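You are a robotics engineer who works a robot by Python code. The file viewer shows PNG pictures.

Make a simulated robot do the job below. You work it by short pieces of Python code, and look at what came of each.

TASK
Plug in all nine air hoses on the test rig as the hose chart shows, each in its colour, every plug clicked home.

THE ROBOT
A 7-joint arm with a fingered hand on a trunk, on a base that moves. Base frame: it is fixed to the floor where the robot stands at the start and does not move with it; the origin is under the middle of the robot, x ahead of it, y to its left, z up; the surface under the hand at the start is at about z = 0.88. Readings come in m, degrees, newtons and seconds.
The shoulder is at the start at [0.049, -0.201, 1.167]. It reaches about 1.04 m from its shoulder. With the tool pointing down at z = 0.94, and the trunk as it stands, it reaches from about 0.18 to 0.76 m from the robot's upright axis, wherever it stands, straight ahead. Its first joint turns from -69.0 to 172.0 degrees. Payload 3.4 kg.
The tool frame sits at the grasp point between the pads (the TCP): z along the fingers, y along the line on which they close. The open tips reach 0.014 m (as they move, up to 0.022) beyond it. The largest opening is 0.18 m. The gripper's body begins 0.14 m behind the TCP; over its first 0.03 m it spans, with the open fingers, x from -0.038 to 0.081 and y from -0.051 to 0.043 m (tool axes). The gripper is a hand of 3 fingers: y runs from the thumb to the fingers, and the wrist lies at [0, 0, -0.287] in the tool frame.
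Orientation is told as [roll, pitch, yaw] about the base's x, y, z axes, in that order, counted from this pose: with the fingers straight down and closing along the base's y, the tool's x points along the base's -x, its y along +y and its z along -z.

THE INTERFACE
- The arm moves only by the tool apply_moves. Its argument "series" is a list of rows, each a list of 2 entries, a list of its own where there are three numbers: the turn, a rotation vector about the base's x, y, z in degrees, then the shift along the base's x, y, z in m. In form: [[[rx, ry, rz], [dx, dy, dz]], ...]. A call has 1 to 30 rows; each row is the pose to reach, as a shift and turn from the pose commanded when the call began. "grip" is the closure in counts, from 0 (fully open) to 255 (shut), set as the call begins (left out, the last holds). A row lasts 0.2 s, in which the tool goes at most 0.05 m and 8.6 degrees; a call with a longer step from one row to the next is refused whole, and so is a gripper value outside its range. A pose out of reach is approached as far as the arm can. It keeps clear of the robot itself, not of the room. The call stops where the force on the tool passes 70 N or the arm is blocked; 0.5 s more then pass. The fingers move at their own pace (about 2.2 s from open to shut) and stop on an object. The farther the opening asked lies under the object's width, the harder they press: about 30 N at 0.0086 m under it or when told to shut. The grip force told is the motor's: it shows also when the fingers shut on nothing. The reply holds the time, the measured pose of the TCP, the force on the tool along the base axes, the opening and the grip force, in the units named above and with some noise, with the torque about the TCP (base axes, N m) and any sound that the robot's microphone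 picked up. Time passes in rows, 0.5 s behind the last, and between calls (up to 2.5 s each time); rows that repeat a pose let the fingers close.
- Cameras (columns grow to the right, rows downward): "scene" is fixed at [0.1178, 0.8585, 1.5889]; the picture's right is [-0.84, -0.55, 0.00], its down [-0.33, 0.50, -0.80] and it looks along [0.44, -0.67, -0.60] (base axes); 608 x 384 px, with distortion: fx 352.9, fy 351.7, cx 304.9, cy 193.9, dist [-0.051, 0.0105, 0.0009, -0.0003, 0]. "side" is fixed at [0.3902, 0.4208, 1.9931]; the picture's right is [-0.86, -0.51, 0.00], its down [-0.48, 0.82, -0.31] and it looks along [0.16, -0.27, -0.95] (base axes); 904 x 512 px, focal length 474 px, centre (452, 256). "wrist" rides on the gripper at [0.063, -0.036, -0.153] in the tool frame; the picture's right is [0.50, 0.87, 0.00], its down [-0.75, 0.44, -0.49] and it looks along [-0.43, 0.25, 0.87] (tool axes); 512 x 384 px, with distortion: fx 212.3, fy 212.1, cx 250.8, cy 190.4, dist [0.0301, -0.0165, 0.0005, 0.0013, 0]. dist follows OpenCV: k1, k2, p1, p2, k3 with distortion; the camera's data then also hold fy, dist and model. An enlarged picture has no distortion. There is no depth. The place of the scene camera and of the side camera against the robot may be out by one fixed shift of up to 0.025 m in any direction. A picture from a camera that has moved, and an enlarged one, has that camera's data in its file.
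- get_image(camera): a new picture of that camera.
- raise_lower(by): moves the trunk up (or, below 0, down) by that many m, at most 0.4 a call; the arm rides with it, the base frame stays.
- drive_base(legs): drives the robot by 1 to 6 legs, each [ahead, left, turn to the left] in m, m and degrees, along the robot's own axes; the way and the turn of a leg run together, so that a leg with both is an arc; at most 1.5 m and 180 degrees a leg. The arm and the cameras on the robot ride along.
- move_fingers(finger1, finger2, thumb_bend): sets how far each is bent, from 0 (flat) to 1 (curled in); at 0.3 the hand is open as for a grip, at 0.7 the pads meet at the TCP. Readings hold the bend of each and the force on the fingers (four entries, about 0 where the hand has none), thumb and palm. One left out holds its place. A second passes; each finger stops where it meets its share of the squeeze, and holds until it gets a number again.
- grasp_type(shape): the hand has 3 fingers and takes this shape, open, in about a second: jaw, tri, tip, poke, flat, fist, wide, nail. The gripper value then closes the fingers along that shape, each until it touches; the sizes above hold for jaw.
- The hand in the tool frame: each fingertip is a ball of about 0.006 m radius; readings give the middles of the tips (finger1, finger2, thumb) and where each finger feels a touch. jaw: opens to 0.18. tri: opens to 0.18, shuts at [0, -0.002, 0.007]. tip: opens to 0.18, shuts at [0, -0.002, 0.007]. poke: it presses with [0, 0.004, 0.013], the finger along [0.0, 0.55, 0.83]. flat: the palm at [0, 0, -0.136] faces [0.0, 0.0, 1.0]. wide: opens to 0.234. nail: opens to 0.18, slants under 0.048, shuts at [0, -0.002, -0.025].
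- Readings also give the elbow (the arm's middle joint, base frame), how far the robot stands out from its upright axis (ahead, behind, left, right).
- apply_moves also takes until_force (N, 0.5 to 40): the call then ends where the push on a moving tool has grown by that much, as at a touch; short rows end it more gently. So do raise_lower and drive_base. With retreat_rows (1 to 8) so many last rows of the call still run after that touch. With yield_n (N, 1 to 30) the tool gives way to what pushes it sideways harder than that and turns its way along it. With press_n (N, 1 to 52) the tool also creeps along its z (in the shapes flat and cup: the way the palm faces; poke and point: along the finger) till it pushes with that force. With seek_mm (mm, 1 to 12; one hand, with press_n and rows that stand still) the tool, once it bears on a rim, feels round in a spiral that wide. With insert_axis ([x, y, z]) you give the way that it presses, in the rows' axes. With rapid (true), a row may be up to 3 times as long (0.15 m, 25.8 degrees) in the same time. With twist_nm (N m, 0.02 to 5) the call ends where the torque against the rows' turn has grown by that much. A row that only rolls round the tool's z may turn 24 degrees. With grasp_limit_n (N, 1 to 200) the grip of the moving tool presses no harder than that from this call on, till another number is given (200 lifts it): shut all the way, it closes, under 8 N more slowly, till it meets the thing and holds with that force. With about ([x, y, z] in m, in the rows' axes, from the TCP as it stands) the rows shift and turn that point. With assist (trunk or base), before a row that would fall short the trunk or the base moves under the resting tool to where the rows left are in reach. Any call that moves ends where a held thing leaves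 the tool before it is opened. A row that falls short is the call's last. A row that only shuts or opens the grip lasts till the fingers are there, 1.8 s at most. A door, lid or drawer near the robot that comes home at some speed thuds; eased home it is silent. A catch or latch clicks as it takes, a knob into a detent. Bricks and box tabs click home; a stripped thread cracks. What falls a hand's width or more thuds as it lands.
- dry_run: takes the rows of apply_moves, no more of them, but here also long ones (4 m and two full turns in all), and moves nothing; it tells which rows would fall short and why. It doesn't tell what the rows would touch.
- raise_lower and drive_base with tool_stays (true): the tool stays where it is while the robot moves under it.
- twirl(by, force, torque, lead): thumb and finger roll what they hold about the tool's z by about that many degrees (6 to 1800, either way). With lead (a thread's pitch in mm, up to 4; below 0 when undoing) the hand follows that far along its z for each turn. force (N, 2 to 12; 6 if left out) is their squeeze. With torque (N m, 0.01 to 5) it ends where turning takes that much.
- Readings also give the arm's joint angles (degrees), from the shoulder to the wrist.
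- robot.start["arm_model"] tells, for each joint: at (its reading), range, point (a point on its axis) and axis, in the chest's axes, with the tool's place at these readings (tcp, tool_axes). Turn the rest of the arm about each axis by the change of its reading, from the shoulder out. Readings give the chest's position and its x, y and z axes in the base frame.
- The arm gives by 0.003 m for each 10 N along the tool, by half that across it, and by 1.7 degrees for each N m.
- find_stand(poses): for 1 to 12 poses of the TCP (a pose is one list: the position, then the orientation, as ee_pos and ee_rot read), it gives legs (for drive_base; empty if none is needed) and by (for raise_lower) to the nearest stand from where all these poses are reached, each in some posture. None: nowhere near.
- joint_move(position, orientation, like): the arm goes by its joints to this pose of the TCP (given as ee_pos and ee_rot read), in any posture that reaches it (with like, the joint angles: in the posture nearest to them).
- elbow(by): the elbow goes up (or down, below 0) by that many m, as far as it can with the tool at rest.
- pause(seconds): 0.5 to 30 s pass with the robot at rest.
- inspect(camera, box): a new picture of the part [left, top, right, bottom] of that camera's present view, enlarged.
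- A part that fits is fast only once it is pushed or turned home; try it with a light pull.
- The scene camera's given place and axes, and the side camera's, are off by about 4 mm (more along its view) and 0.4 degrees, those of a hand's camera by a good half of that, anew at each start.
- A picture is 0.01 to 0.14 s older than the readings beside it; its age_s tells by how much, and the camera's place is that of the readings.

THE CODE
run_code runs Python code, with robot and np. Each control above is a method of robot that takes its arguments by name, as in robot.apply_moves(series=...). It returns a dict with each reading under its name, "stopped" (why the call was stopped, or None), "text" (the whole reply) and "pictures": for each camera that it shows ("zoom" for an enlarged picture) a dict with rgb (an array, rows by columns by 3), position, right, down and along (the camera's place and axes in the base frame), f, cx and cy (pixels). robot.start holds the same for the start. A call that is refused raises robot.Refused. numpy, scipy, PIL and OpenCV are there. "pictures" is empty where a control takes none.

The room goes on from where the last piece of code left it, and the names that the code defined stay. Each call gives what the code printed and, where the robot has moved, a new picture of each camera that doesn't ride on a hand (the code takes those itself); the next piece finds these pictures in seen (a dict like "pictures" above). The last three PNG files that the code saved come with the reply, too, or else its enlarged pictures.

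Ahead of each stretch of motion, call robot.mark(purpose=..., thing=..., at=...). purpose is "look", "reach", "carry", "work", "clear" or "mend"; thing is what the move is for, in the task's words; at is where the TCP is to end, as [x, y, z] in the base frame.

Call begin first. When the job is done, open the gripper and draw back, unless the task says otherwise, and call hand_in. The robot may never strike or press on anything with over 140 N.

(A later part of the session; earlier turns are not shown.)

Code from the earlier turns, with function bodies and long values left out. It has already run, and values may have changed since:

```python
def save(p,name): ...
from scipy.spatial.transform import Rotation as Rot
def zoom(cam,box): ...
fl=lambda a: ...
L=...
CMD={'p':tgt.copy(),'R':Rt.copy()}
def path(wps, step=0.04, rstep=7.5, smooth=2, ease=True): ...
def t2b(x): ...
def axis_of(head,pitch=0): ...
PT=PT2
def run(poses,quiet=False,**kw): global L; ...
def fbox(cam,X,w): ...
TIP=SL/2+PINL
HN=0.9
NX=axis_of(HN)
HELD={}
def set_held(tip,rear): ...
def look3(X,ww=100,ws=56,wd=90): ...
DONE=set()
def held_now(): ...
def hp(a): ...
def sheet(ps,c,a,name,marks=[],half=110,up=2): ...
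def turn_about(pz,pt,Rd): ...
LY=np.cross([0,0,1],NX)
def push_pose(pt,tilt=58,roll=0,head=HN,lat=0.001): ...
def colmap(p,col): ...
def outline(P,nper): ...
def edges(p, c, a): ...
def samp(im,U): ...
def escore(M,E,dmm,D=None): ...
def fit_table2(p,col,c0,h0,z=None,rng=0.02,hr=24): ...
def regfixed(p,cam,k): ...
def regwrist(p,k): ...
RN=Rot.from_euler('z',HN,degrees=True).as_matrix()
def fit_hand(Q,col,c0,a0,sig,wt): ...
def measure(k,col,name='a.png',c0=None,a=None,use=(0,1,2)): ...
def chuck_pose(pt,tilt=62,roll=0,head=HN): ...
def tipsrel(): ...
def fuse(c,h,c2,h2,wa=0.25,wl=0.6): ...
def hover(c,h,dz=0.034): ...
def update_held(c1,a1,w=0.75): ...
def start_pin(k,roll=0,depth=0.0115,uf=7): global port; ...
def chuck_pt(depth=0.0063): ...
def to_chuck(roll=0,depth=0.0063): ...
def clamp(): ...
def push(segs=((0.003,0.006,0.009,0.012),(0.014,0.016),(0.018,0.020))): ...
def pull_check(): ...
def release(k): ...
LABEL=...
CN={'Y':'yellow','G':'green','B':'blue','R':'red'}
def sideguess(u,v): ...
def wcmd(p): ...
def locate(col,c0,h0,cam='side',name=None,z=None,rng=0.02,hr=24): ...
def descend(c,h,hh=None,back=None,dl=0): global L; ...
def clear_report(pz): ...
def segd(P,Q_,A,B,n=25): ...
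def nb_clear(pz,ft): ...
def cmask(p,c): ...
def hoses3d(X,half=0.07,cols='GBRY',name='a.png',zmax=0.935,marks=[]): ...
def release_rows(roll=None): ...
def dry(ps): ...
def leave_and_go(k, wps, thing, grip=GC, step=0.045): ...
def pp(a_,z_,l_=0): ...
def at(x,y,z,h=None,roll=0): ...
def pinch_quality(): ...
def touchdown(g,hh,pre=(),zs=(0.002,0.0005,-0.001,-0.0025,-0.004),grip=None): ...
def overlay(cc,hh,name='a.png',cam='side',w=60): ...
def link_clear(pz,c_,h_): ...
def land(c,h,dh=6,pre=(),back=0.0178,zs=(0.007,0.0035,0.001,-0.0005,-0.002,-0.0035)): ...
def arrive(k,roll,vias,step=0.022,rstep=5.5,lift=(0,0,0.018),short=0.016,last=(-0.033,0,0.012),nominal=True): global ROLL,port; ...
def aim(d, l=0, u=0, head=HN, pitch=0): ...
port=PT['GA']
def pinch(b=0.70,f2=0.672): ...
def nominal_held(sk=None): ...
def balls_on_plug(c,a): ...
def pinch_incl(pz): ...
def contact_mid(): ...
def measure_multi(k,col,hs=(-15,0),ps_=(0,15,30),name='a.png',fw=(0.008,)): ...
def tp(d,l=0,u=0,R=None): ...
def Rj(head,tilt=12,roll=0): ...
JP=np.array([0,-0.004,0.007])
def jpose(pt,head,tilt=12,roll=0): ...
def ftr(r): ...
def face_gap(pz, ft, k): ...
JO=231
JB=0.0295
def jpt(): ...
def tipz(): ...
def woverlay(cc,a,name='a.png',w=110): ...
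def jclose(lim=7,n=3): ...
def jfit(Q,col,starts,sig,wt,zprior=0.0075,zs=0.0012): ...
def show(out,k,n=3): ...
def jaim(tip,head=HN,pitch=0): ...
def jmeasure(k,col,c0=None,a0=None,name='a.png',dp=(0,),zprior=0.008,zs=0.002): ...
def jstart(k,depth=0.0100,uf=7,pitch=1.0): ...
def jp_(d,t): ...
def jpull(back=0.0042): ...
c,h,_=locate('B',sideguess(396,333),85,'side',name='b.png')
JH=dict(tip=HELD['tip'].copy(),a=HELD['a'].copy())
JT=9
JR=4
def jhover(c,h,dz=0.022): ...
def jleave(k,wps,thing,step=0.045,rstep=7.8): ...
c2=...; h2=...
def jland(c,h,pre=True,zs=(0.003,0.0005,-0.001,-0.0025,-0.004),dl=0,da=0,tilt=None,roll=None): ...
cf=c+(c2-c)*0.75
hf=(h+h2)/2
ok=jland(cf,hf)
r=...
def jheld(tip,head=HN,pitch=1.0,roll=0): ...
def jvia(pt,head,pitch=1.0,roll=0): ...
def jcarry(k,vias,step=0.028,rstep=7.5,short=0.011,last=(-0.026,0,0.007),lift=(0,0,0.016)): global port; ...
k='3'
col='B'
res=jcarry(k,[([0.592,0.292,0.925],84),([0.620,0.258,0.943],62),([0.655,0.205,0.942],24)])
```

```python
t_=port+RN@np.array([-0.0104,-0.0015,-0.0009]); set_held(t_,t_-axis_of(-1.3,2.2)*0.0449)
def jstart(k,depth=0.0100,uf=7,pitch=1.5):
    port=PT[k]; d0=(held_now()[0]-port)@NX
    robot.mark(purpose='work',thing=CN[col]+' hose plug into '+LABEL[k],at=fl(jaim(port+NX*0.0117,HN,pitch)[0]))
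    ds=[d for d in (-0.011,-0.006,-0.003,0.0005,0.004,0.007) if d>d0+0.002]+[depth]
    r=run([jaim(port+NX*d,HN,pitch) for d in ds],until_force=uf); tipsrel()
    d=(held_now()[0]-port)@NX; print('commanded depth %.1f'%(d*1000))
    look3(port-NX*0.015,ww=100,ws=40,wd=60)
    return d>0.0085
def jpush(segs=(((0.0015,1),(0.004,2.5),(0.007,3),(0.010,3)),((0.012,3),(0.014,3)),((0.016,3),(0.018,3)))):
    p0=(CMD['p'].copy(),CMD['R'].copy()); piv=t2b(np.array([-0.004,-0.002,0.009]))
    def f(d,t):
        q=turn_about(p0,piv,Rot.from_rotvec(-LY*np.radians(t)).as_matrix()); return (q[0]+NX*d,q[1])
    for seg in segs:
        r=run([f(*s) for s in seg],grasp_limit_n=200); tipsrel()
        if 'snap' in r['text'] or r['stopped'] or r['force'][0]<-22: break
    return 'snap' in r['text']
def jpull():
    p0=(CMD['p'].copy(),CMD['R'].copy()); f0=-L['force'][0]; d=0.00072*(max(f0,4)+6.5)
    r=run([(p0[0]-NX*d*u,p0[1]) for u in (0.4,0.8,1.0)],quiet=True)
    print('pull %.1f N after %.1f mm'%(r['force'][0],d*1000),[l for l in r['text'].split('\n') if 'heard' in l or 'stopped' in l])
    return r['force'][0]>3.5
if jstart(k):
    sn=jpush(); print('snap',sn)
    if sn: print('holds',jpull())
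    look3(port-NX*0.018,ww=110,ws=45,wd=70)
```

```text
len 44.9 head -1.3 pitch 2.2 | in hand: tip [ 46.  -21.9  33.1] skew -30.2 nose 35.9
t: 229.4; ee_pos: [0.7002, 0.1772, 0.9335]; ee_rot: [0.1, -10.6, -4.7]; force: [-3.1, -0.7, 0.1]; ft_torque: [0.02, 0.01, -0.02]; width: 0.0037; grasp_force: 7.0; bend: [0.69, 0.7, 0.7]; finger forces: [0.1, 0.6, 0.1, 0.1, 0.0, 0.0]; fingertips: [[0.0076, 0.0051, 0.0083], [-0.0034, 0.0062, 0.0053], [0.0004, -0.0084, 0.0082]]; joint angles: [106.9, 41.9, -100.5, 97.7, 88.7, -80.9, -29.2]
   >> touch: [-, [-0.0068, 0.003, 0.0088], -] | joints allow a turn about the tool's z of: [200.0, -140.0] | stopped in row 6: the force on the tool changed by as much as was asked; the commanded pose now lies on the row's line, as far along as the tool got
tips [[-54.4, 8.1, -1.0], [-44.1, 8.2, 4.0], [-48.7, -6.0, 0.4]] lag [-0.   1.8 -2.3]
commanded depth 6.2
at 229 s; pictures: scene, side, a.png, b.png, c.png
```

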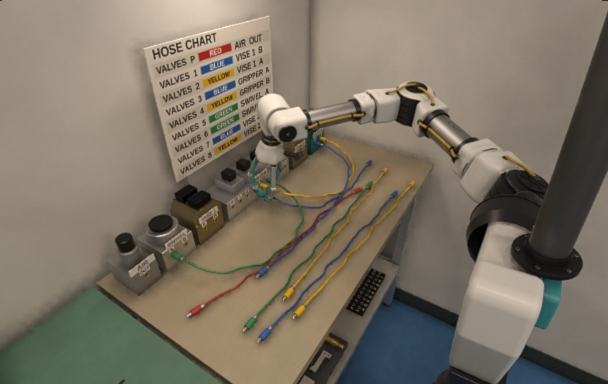

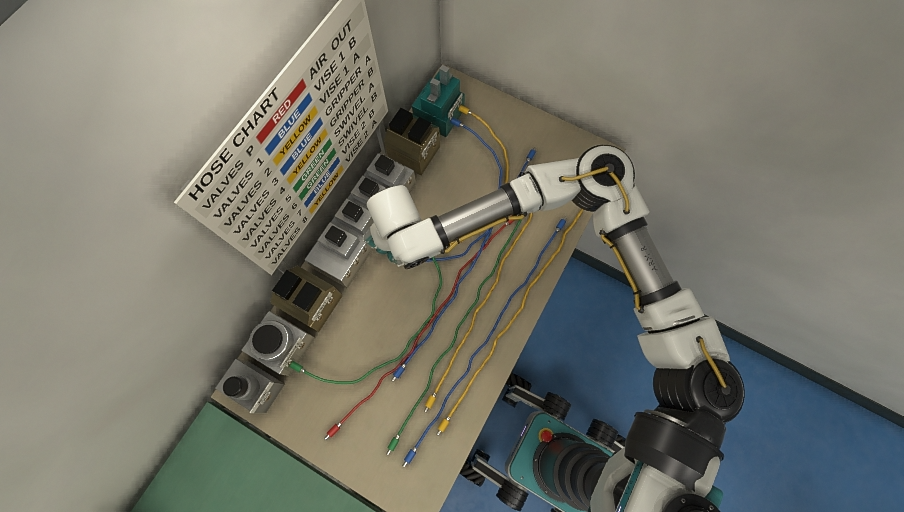

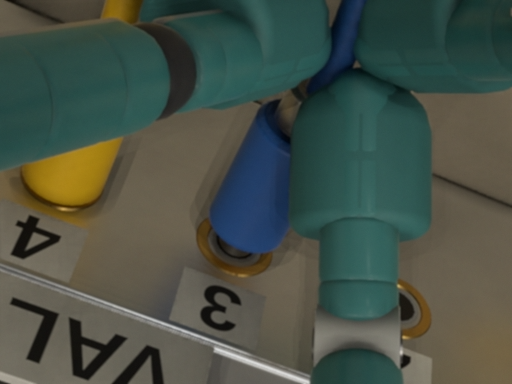

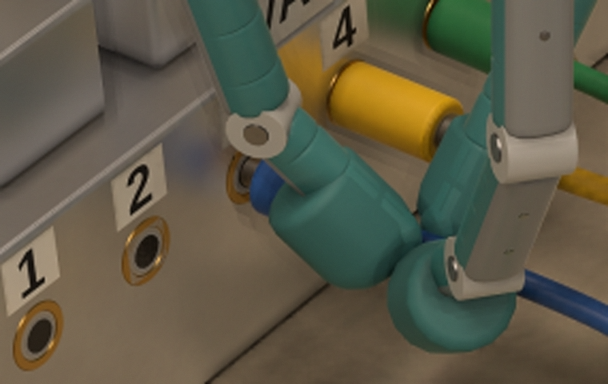

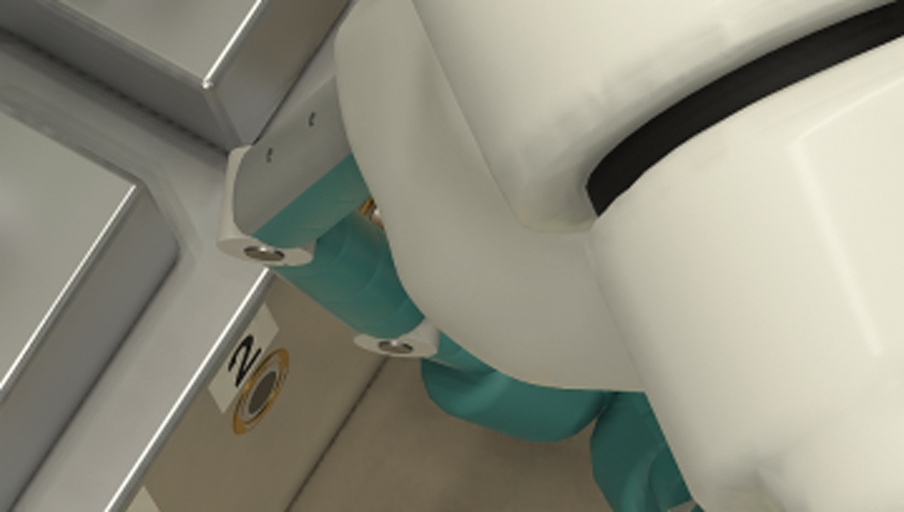

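```python
def jpush(goal=(0.0195,0.0225,0.0255)):
    p0=(CMD['p'].copy(),CMD['R'].copy()); piv=t2b(np.array([-0.004,-0.002,0.009])); d0=(held_now()[0]-port)@NX
    def f(d,t):
        q=turn_about(p0,piv,Rot.from_rotvec(-LY*np.radians(t)).as_matrix()); return (q[0]+NX*d,q[1])
    D=goal[0]-d0; segs=[[(D*u,t) for u,t in ((0.15,1),(0.42,2.5),(0.72,3),(1,3))]]+[[(g_-d0-0.0015,3),(g_-d0,3)] for g_ in goal[1:]]
    for seg in segs:
        r=run([f(*s) for s in seg],grasp_limit_n=200); tipsrel()
        if 'snap' in r['text'] or r['stopped'] or r['force'][0]<-22: break
    return 'snap' in r['text']
sn=jpush(); print('snap',sn)
if sn: print('holds',jpull())
look3(port-NX*0.018,ww=110,ws=45,wd=70)
```

```text
t: 230.7; ee_pos: [0.7097, 0.1758, 0.9327]; ee_rot: [0.3, -13.5, -4.7]; force: [-12.0, -1.0, 0.1]; ft_torque: [-0.01, 0.09, -0.05]; width: 0.0033; grasp_force: 29.6; bend: [0.69, 0.73, 0.69]; finger forces: [0.0, 0.1, 0.1, 0.0, 0.0, 0.0]; fingertips: [[0.0078, 0.0047, 0.0068], [0.0058, 0.0036, 0.0013], [0.0004, -0.0067, 0.0069]]; joint angles: [106.4, 42.4, -100.7, 98.7, 85.6, -79.0, -28.0]
   >> joints allow a turn about the tool's z of: [200.0, -140.0] | heard: snap
tips [[-45.1, 6.2, -0.6], [-44.5, 5.0, 5.2], [-39.0, -5.9, 0.9]] lag [-3.4  0.2 -2.8]
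snap True
pull 5.8 N after 13.3 mm []
holds True
at 232 s; pictures: scene, side, a.png, b.png, c.png
```

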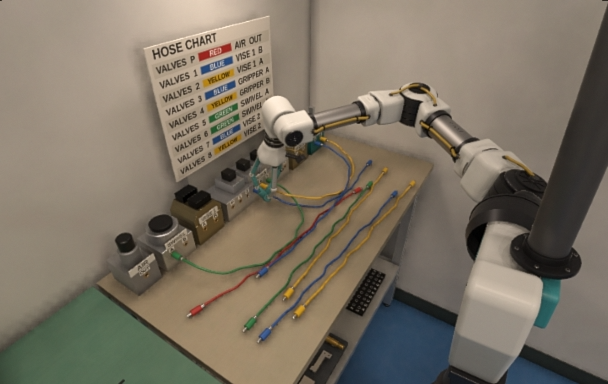

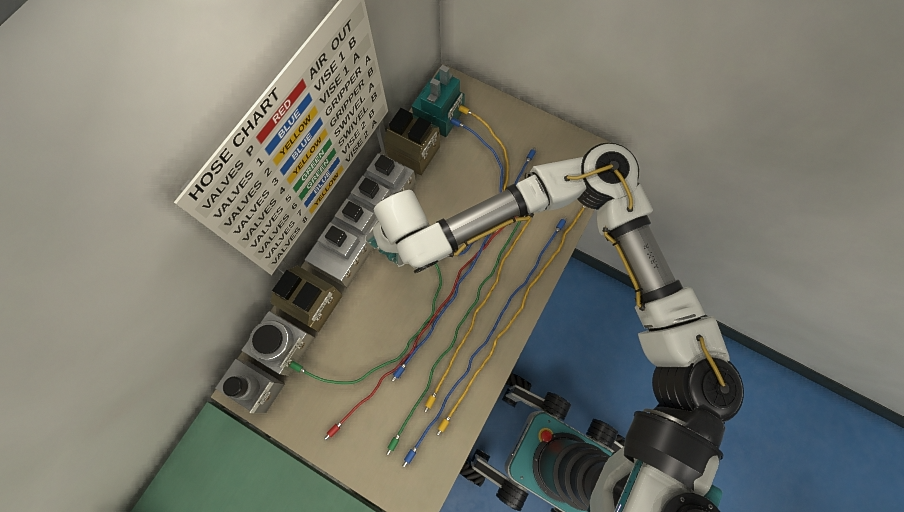

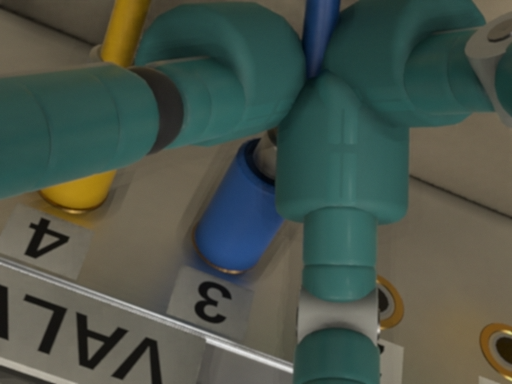

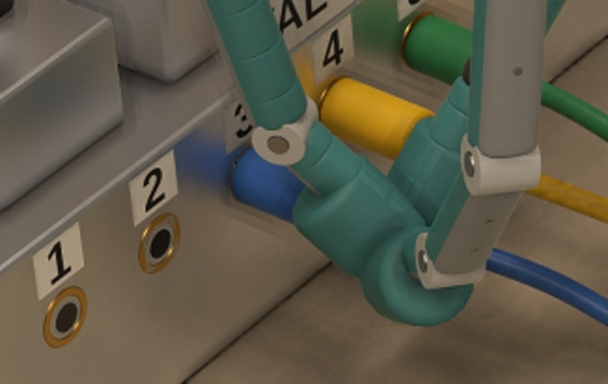

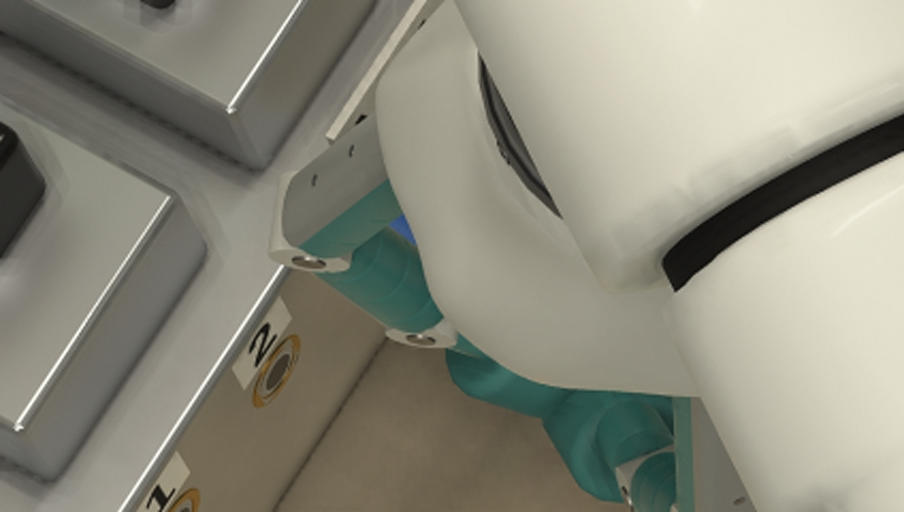

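```python
save(zoom('scene',[270,130,430,231]),'a.png')
save(zoom('scene',[170,215,370,341]),'b.png')
save(zoom('side',[310,300,530,480]),'c.png')
```

```text
at 232 s; pictures: a.png, b.png, c.png
```

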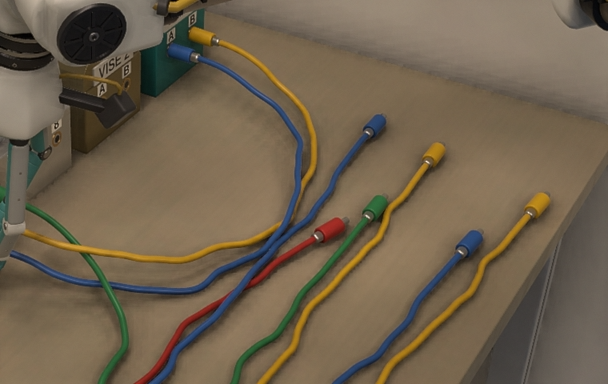

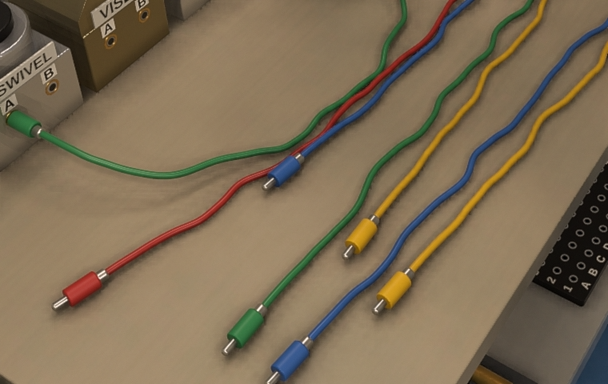

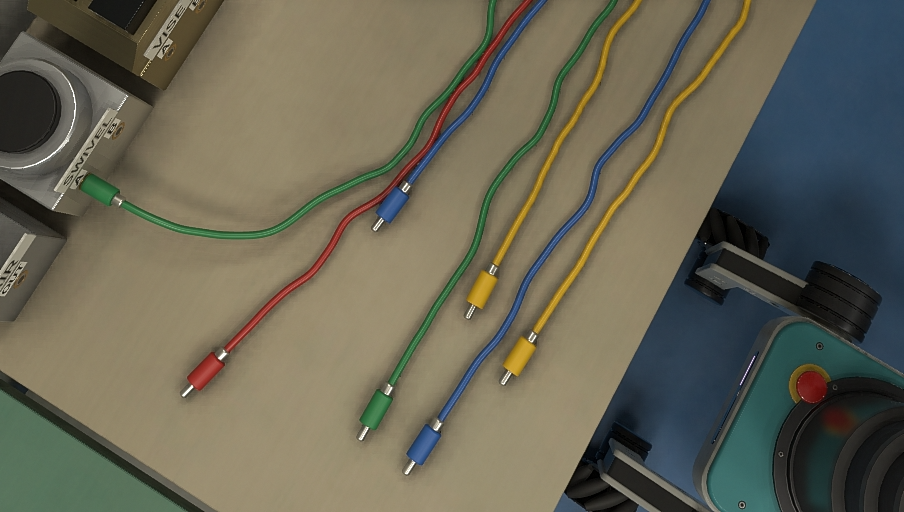

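```python
c,h,_=locate('B',sideguess(399,372),81,'side',name='a.png')
g=c-axis_of(h)*JB
pz=jpose(g,h,JT,JR); o=hoses3d(g,half=0.045,name='b.png',zmax=0.91,marks=list(pz[0]+np.array(ftr(0.0148))@pz[1].T))
save(zoom('side',fbox('side',g,70)),'c.png')
```

```text
side centre [0.5354 0.4039 0.8878] d [0.  0.2] head 83.9 score 50.5
at 232 s; pictures: a.png, b.png, c.png
```

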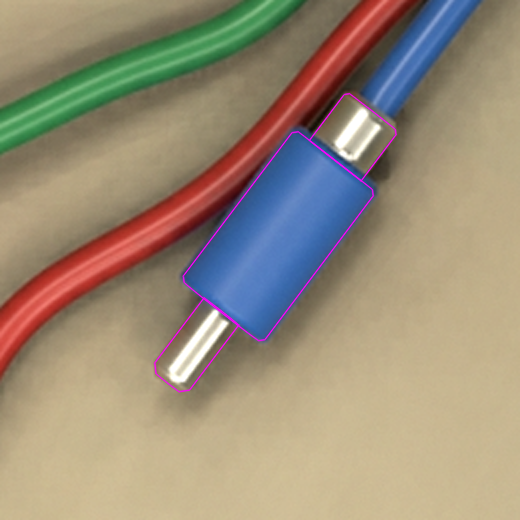

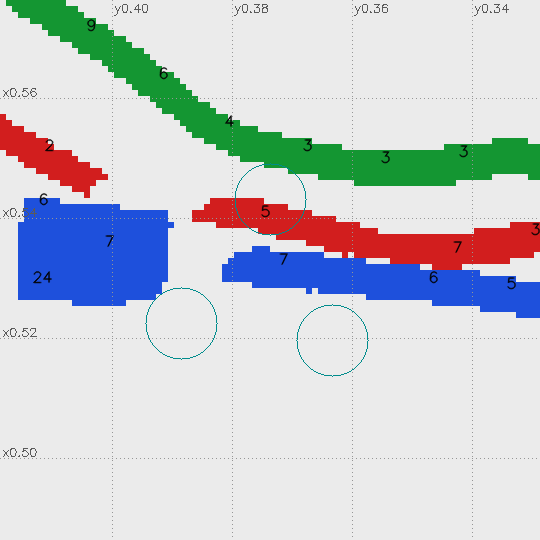

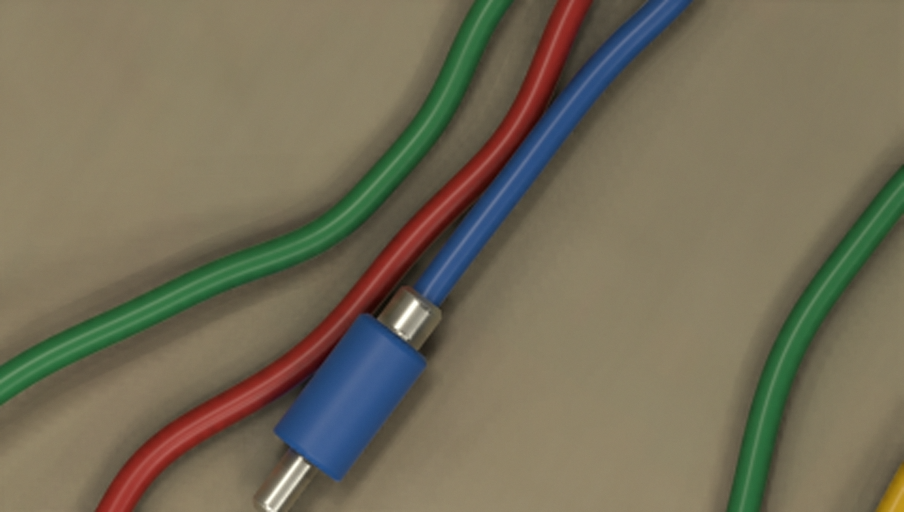

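```python
r=jleave('3',[jpose([0.635,0.235,0.975],25,JT,JR),jpose([0.55,0.345,0.945],76,JT,JR),jhover(c,h)],'blue hose plug',step=0.04)
if r:
    c2,h2,pw=locate('B',c,h,'wrist',rng=0.005,hr=8,name='a.png'); woverlay(c2,axis_of(h2),'b.png')
```

```text
released [0.2, -0.3, -0.6] [0.1, 0.0, 0.1, 0.0, 0.0, 0.1] None
t: 236.9; ee_pos: [0.529, 0.3738, 0.9176]; ee_rot: [4.1, -9.2, 83.4]; force: [0.2, -0.6, 0.0]; ft_torque: [0.03, -0.03, 0.04]; width: 0.0173; grasp_force: 0.0; bend: [0.66, 0.66, 0.66]; finger forces: [0.0, 0.0, 0.0, 0.0, 0.1, 0.0]; fingertips: [[0.0133, 0.008, 0.0083], [-0.0129, 0.0076, 0.0069], [0.0005, -0.0152, 0.0069]]; joint angles: [102.4, 34.2, -92.7, 115.8, 100.2, -79.7, -92.5]
   >> joints allow a turn about the tool's z of: [300.0, -80.0]
elbow [0.3922, -0.0088, 1.212]
wrist centre [0.535  0.402  0.8878] d [-0.5 -1.9] head 83.3 score 39.2
at 237 s; pictures: scene, side, a.png, b.png
```

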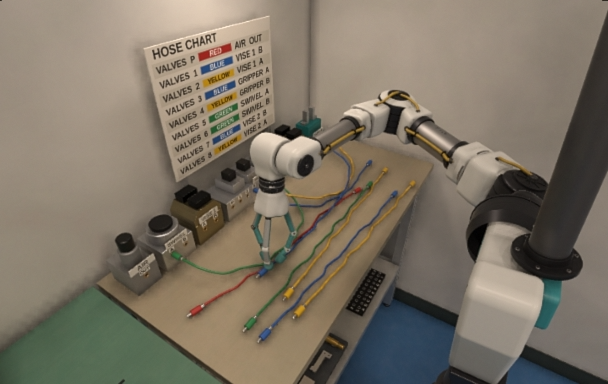

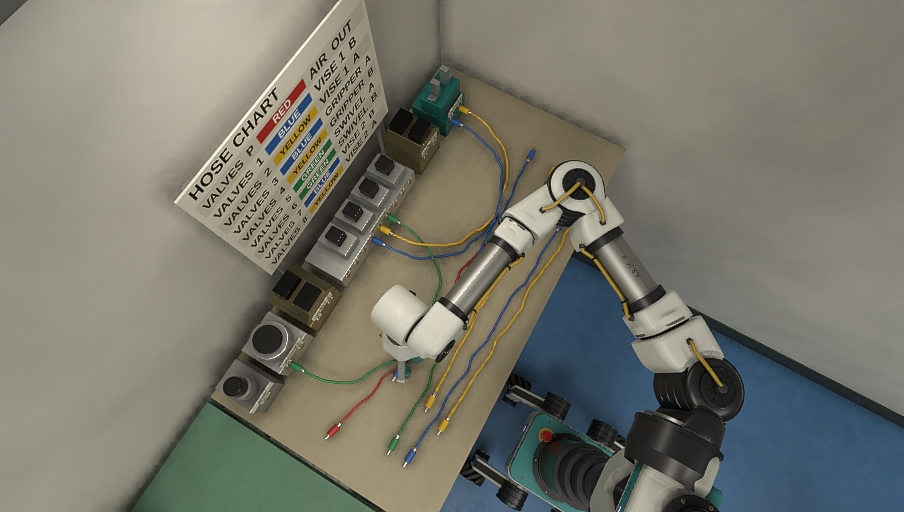

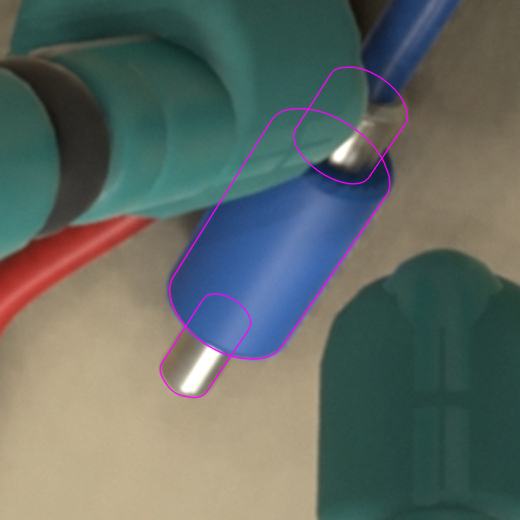

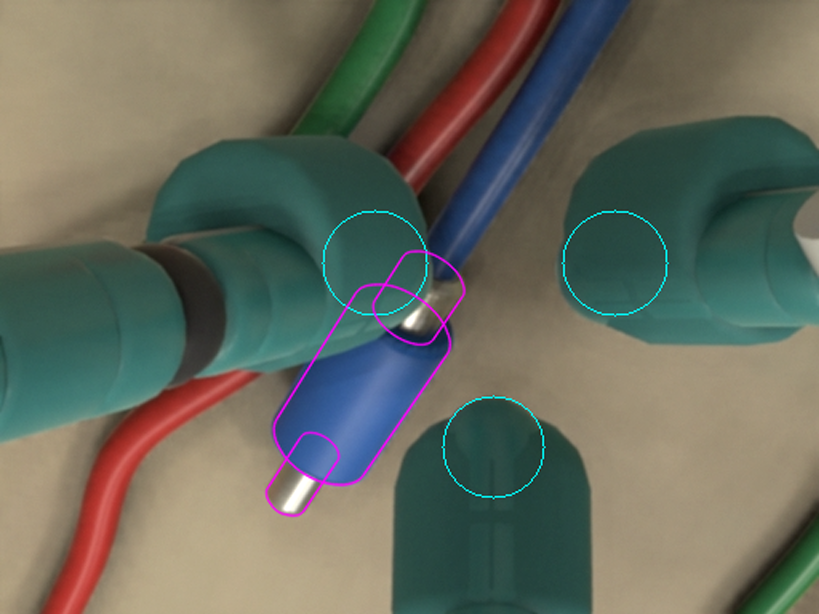

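```python
cf=c+(c2-c)*0.7; hf=(h+h2)/2; A=axis_of(hf); Lf=axis_of(hf+90)
g=cf-A*JB
def jl(dl,z,dh=0,da=0): X=g+Lf*dl/1000+A*da/1000; X[2]=z; return jpose(X,hf+dh,JT,JR)
r=run([jl(0,0.903),jl(0.5,0.8975),jl(2,0.8951),jl(6,0.8945),jl(10.5,0.8925),jl(14.5,0.8908),jl(14,0.8897)],quiet=True)
print(tipz(),L['finger forces'],L['force'])
c3,h3,pw=locate('B',cf+Lf*0.011,hf-4,'wrist',rng=0.008,hr=16); woverlay(c3,axis_of(h3),'a.png')
print('grip point wanted - now',np.round(((c3-axis_of(h3)*JB)-jpt())@np.array([A,Lf]).T*1000,1))
```

```text
[ 5.8 11.5  8.2] [0.0, 0.0, 0.0, 0.0, 0.1, 0.0] [0.5, 0.6, 2.8]
wrist centre [0.5214 0.4054 0.8878] d [-2.7  1.6] head 94.2 score 34.9
grip point wanted - now [ 1.8 -5.5]
at 239 s; pictures: scene, side, a.png
```

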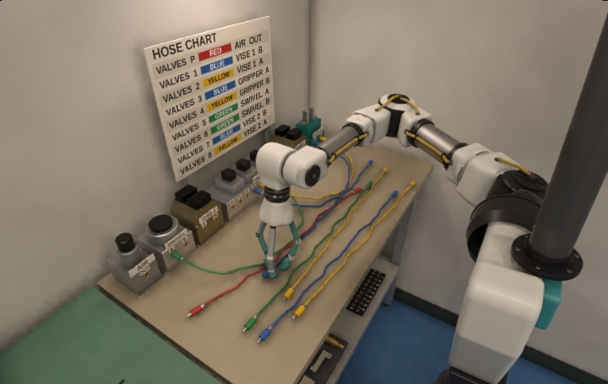

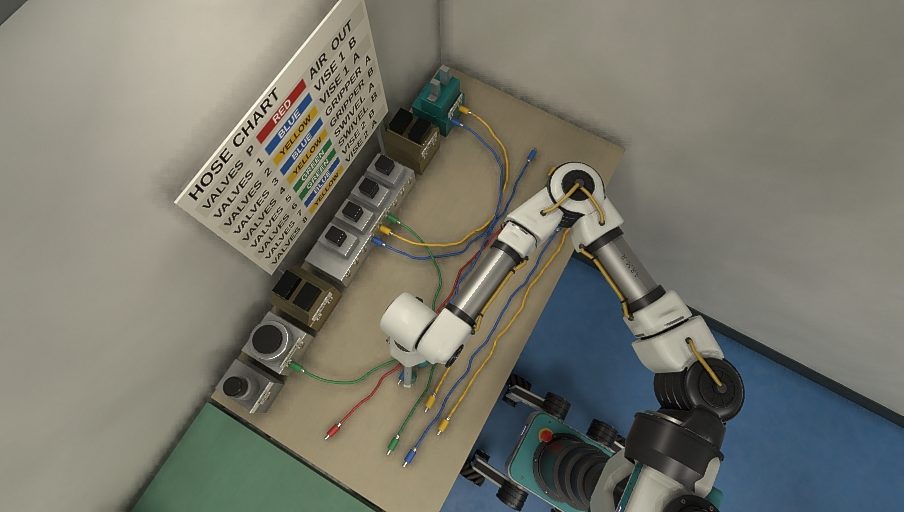

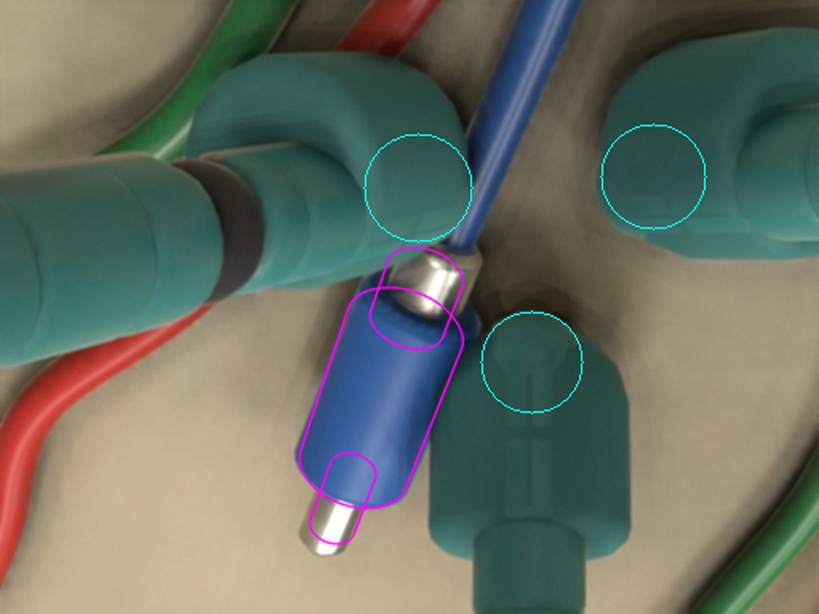

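```python
r=run([jl(11.3,0.8899,1,0.5),jl(11.0,0.8888,2,0.8)],quiet=True)
print(tipz(),L['finger forces'],L['force'],L.get('touch'))
c3,h3,pw=locate('B',cf+Lf*0.011,hf+2,'wrist',rng=0.008,hr=16); woverlay(c3,axis_of(h3),'a.png')
print('grip point wanted - now',np.round(((c3-axis_of(h3)*JB)-jpt())@np.array([A,Lf]).T*1000,1))
```

```text
[ 6.9 11.   6.9] [2.0, 0.1, 0.0, 0.1, 1.2, 0.1] [-1.1, -1.0, 3.1] [[0.0139, 0.0057, 0.0148], None, [0.0036, -0.0169, 0.0154]]
wrist centre [0.5234 0.4031 0.8878] d [-0.8 -0.7] head 88.8 score 45.8
grip point wanted - now [-1.5 -2. ]
at 239 s; pictures: scene, side, a.png
```

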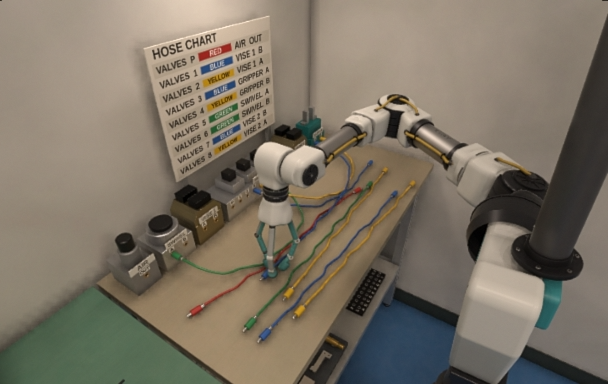

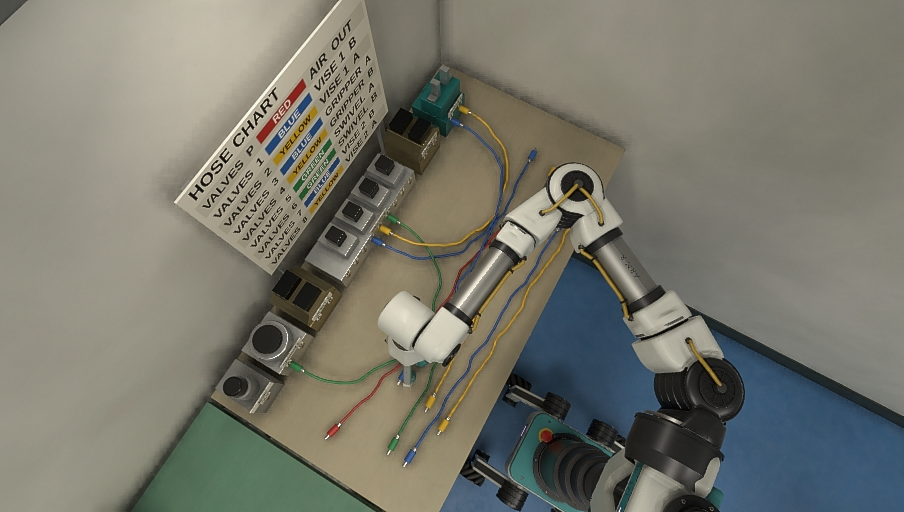

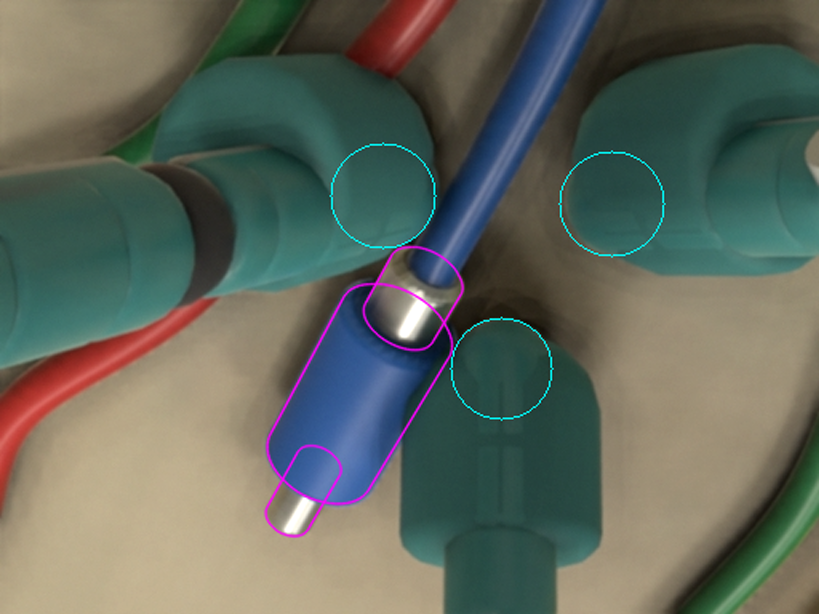

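```python
def gripped():
    ft=np.array(L['fingertips']); d=ft[0][1]-ft[2][1]
    ok=0.0115<d<0.0175 and L['grasp_force']>2.5
    print('jaw gap %.1f'%(d*1000),'OK' if ok else 'NOT OK'); return ok
r=jclose(n=2); woverlay(c3,axis_of(h3),'d.png')
k='V1B'; col='B'
if gripped():
    res=jcarry(k,[([0.535,0.378,0.930],86),([0.590,0.376,0.945],56),([0.645,0.358,0.940],20)])
    if res: c1,a1,Q=res
```

```text
t: 240.4; ee_pos: [0.519, 0.375, 0.8968]; ee_rot: [4.1, -9.5, 85.0]; force: [-0.9, -0.9, 2.9]; ft_torque: [-0.06, -0.01, 0.02]; width: 0.0045; grasp_force: 5.3; bend: [0.68, 0.68, 0.69]; finger forces: [2.1, 1.9, 0.0, 0.0, 0.5, 0.0]; fingertips: [[0.0088, 0.0051, 0.0073], [-0.0091, 0.0062, 0.0086], [0.0009, -0.0092, 0.0076]]; joint angles: [100.4, 34.7, -93.4, 117.8, 97.8, -78.5, -92.6]
   >> mean force: [0.58, -0.78, 3.71] | touch: [[0.011, 0.0022, 0.015], [-0.0094, 0.0038, 0.0097], [0.0043, -0.0116, 0.0154]] | joints allow a turn about the tool's z of: [300.0, -80.0]
tip heights [7.  8.8 7. ]
jaw gap 14.3 OK
16 rows
t: 244.7; ee_pos: [0.6807, 0.351, 0.934]; ee_rot: [-0.1, -11.5, -6.7]; force: [-1.0, -0.6, 0.1]; ft_torque: [-0.02, 0.0, 0.02]; width: 0.0031; grasp_force: 3.4; bend: [0.68, 0.7, 0.7]; finger forces: [0.1, 1.9, 0.0, 0.0, 0.0, 0.1]; fingertips: [[0.0091, 0.0053, 0.0073], [-0.0021, 0.0071, 0.0061], [0.0, -0.0093, 0.0081]]; joint angles: [105.8, 24.2, -98.9, 96.8, 87.4, -82.3, -10.1]
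   >> touch: [-, [-0.0069, 0.0052, 0.0108], -] | joints allow a turn about the tool's z of: [180.0, -160.0]
elbow [0.4189, 0.0531, 1.2346]
  wrist reg V1A -0.1 0.0 (50) | V1B 0.5 0.0 (76)
96.4 tip [-11.    5.2  -1.7] rear [-55.8   2.2  -2.1] head 4.8 pitch 0.6 [37.8, 10.6, -0.0] | rear in tool [-7.2  2.2 13.1]
96.4 tip [-10.9   5.3  -1.7] rear [-55.7   2.2  -2.3] head 4.8 pitch 0.7 [37.5, 10.6, -0.0] | rear in tool [-7.3  2.2 13.3]
at 245 s; pictures: scene, side, b.png, c.png, a.png
```

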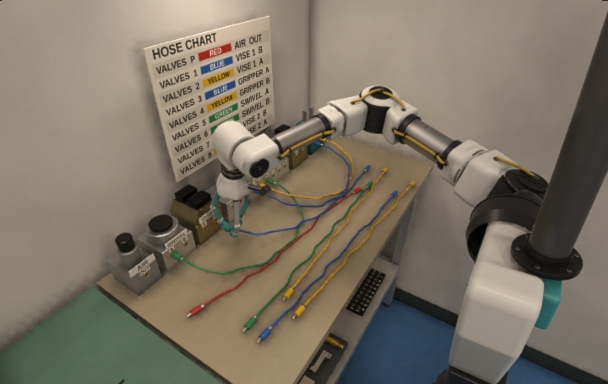

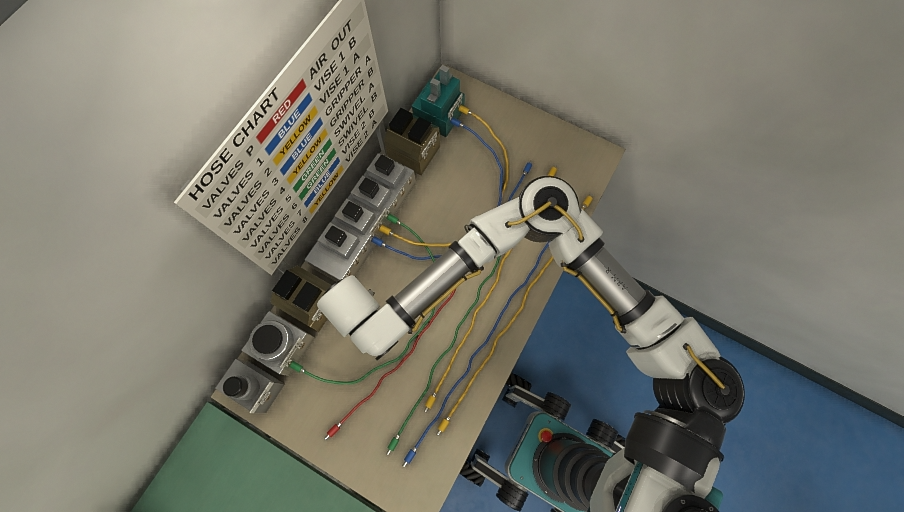

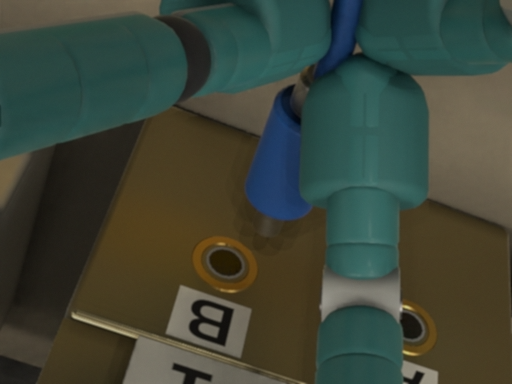

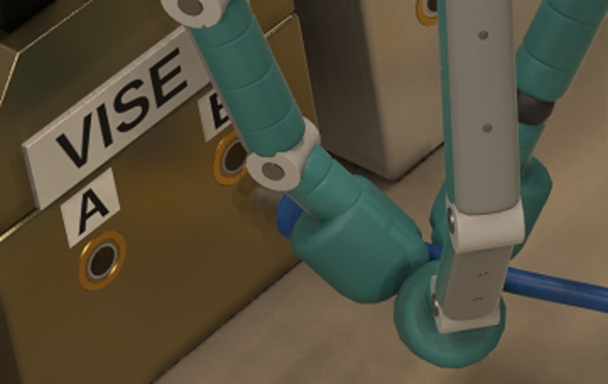

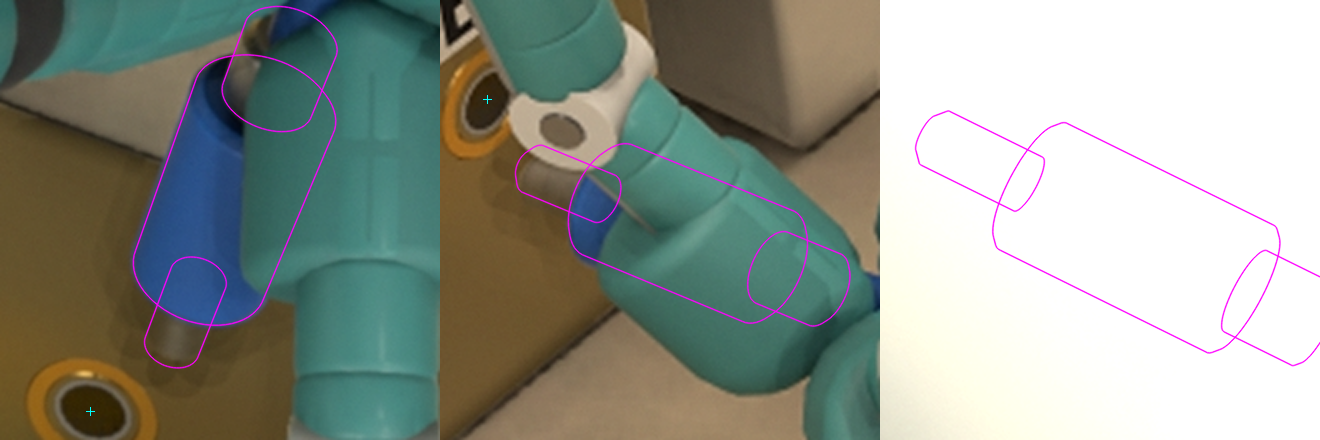

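```python
def jstart(k,depth=0.0100,uf=7,pitch=1.5,head=HN):
    port=PT[k]; d0=(held_now()[0]-port)@NX
    robot.mark(purpose='work',thing=CN[col]+' hose plug into '+LABEL[k],at=fl(jaim(port+NX*0.0117,HN,pitch)[0]))
    ds=[d for d in (-0.011,-0.007,-0.0035,0,0.0035,0.007) if d>d0+0.002]+[depth]
    r=run([jaim(port+NX*d,head,pitch) for d in ds],until_force=uf); tipsrel()
    d=(held_now()[0]-port)@NX; print('commanded depth %.1f'%(d*1000))
    look3(port-NX*0.015,ww=100,ws=40,wd=60)
    return d>0.0050
def jseat(k,c1,a1,du=-0.0004,dl=0,**kw):
    t_=c1+a1*TIP+[0,0,du]+LY*dl; set_held(t_,t_-a1*0.0449)
    if not jstart(k,**kw): return False
    sn=jpush(); print('snap',sn); ok=sn and jpull(); print('holds',ok)
    look3(port-NX*0.018,ww=110,ws=45,wd=70); return ok
ok=jseat(k,c1,a1,dl=0.0003)
```

```text
len 44.9 head 4.8 pitch 0.6 | in hand: tip [ 47.9 -15.1  34. ] skew -22.4 nose 36.6
t: 246.5; ee_pos: [0.6991, 0.3486, 0.9356]; ee_rot: [0.5, -12.4, -10.6]; force: [-4.8, -1.1, -0.4]; ft_torque: [-0.03, 0.07, -0.02]; width: 0.0022; grasp_force: 6.3; bend: [0.69, 0.71, 0.7]; finger forces: [0.0, 2.3, 0.0, 0.0, 0.0, 0.0]; fingertips: [[0.0067, 0.0041, 0.0069], [-0.0004, 0.0059, 0.0053], [0.0, -0.0093, 0.0081]]; joint angles: [105.2, 22.8, -98.8, 93.1, 86.5, -82.4, -8.5]
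   >> touch: [-, [-0.0037, 0.0041, 0.0097], -] | joints allow a turn about the tool's z of: [180.0, -160.0]
tips [[-50.8, 4.7, 2.2], [-44.0, 5.1, 5.3], [-46.8, -9.8, 2.4]] lag [-1.6  0.2 -0.1]
commanded depth 10.0
t: 247.7; ee_pos: [0.7067, 0.35, 0.9345]; ee_rot: [1.2, -14.8, -10.9]; force: [-10.1, -1.2, -0.2]; ft_torque: [-0.03, 0.14, 0.01]; width: 0.0022; grasp_force: 29.9; bend: [0.7, 0.72, 0.7]; finger forces: [0.1, 0.0, 0.0, 0.1, 0.2, 0.0]; fingertips: [[0.0067, 0.0041, 0.0069], [0.0034, 0.0046, 0.0022], [0.0002, -0.0086, 0.0083]]; joint angles: [104.9, 23.2, -99.3, 94.1, 83.7, -80.8, -7.3]
   >> joints allow a turn about the tool's z of: [180.0, -160.0] | heard: snap
tips [[-42.8, 6.0, 1.0], [-40.8, 6.0, 6.4], [-38.8, -7.8, 1.0]] lag [-3.1  1.4 -0.9]
snap True
pull 6.1 N after 12.0 mm []
holds True
at 249 s; pictures: scene, side, a.png, b.png, c.png
```

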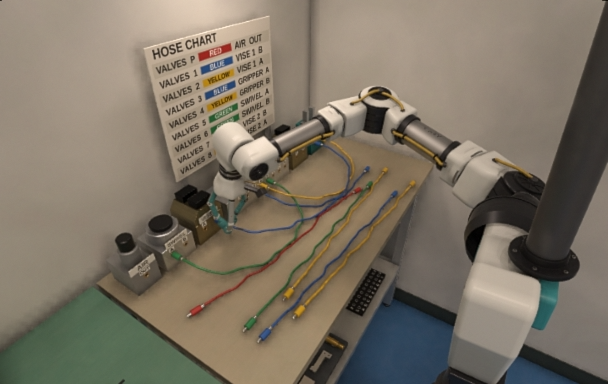

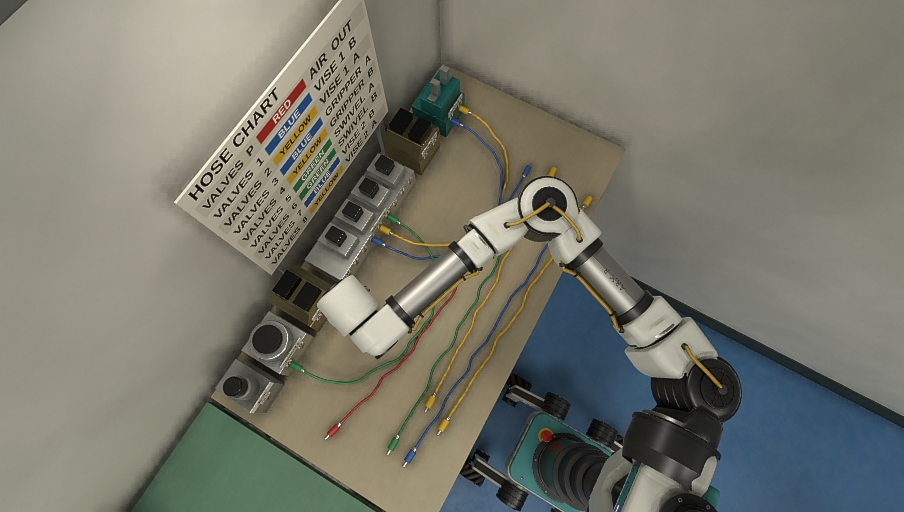

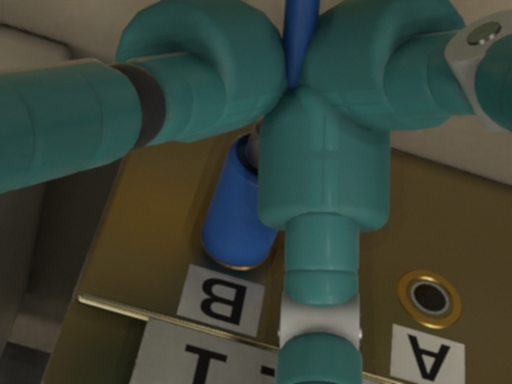

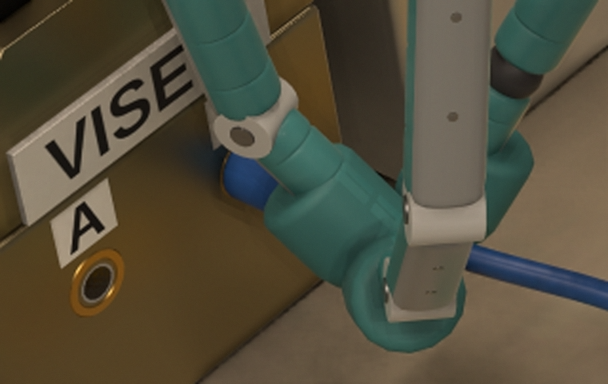

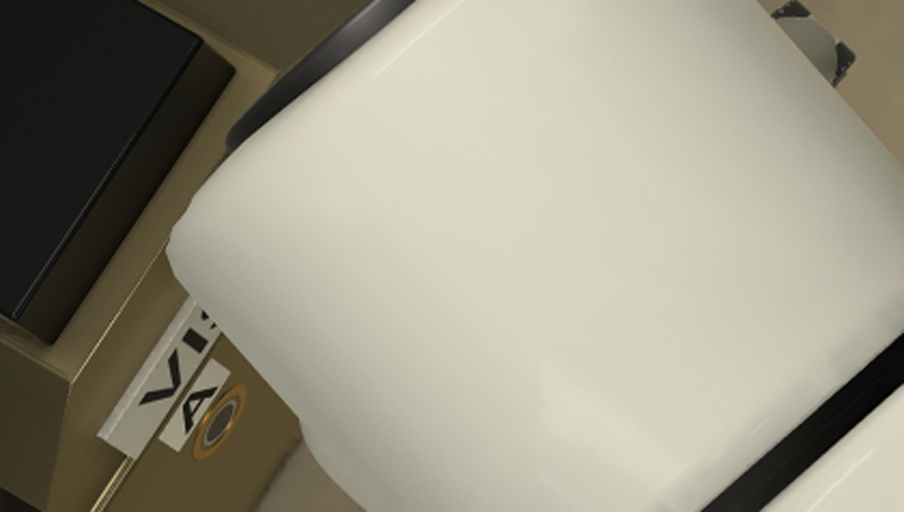

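```python
def jlook(col,c,h):
    c2,h2,pw=locate(col,c,h,'wrist',rng=0.005,hr=8); woverlay(c2,axis_of(h2),'a.png')
    return c+(c2-c)*0.75,(h+h2)/2
save(zoom('scene',[255,150,405,245]),'b.png')
col='R'
c,h,_=locate(col,sideguess(333,432),84,'side',name='c.png')
r=jleave('V1B',[jpose([0.655,0.41,0.975],20,JT,JR),jpose([0.598,0.525,0.945],74,JT,JR),jhover(c,h)],'red hose plug',step=0.04)
if r: cf,hf=jlook(col,c,h)
```

```text
side centre [0.5916 0.5802 0.8878] d [ 1. -3.] head 76.6 score 62.5
released [-0.6, 0.3, -0.3] [0.1, 0.1, 0.1, 0.0, 0.0, 0.0] None
t: 254.2; ee_pos: [0.5819, 0.5494, 0.916]; ee_rot: [4.1, -9.2, 75.7]; force: [-0.3, 0.3, 0.0]; ft_torque: [0.0, -0.01, -0.02]; width: 0.0173; grasp_force: 0.0; bend: [0.66, 0.66, 0.66]; finger forces: [0.0, 0.0, 0.0, 0.0, 0.1, 0.1]; fingertips: [[0.0128, 0.0075, 0.0068], [-0.013, 0.007, 0.0066], [0.0, -0.0142, 0.0071]]; joint angles: [100.4, 7.7, -90.5, 89.9, 97.8, -80.7, -83.9]
   >> joints allow a turn about the tool's z of: [290.0, -80.0]
elbow [0.443, 0.1596, 1.1998]
wrist centre [0.5903 0.5805 0.8878] d [-1.3  0.4] head 76.2 score 44.7
at 254 s; pictures: scene, side, b.png, c.png, a.png
```

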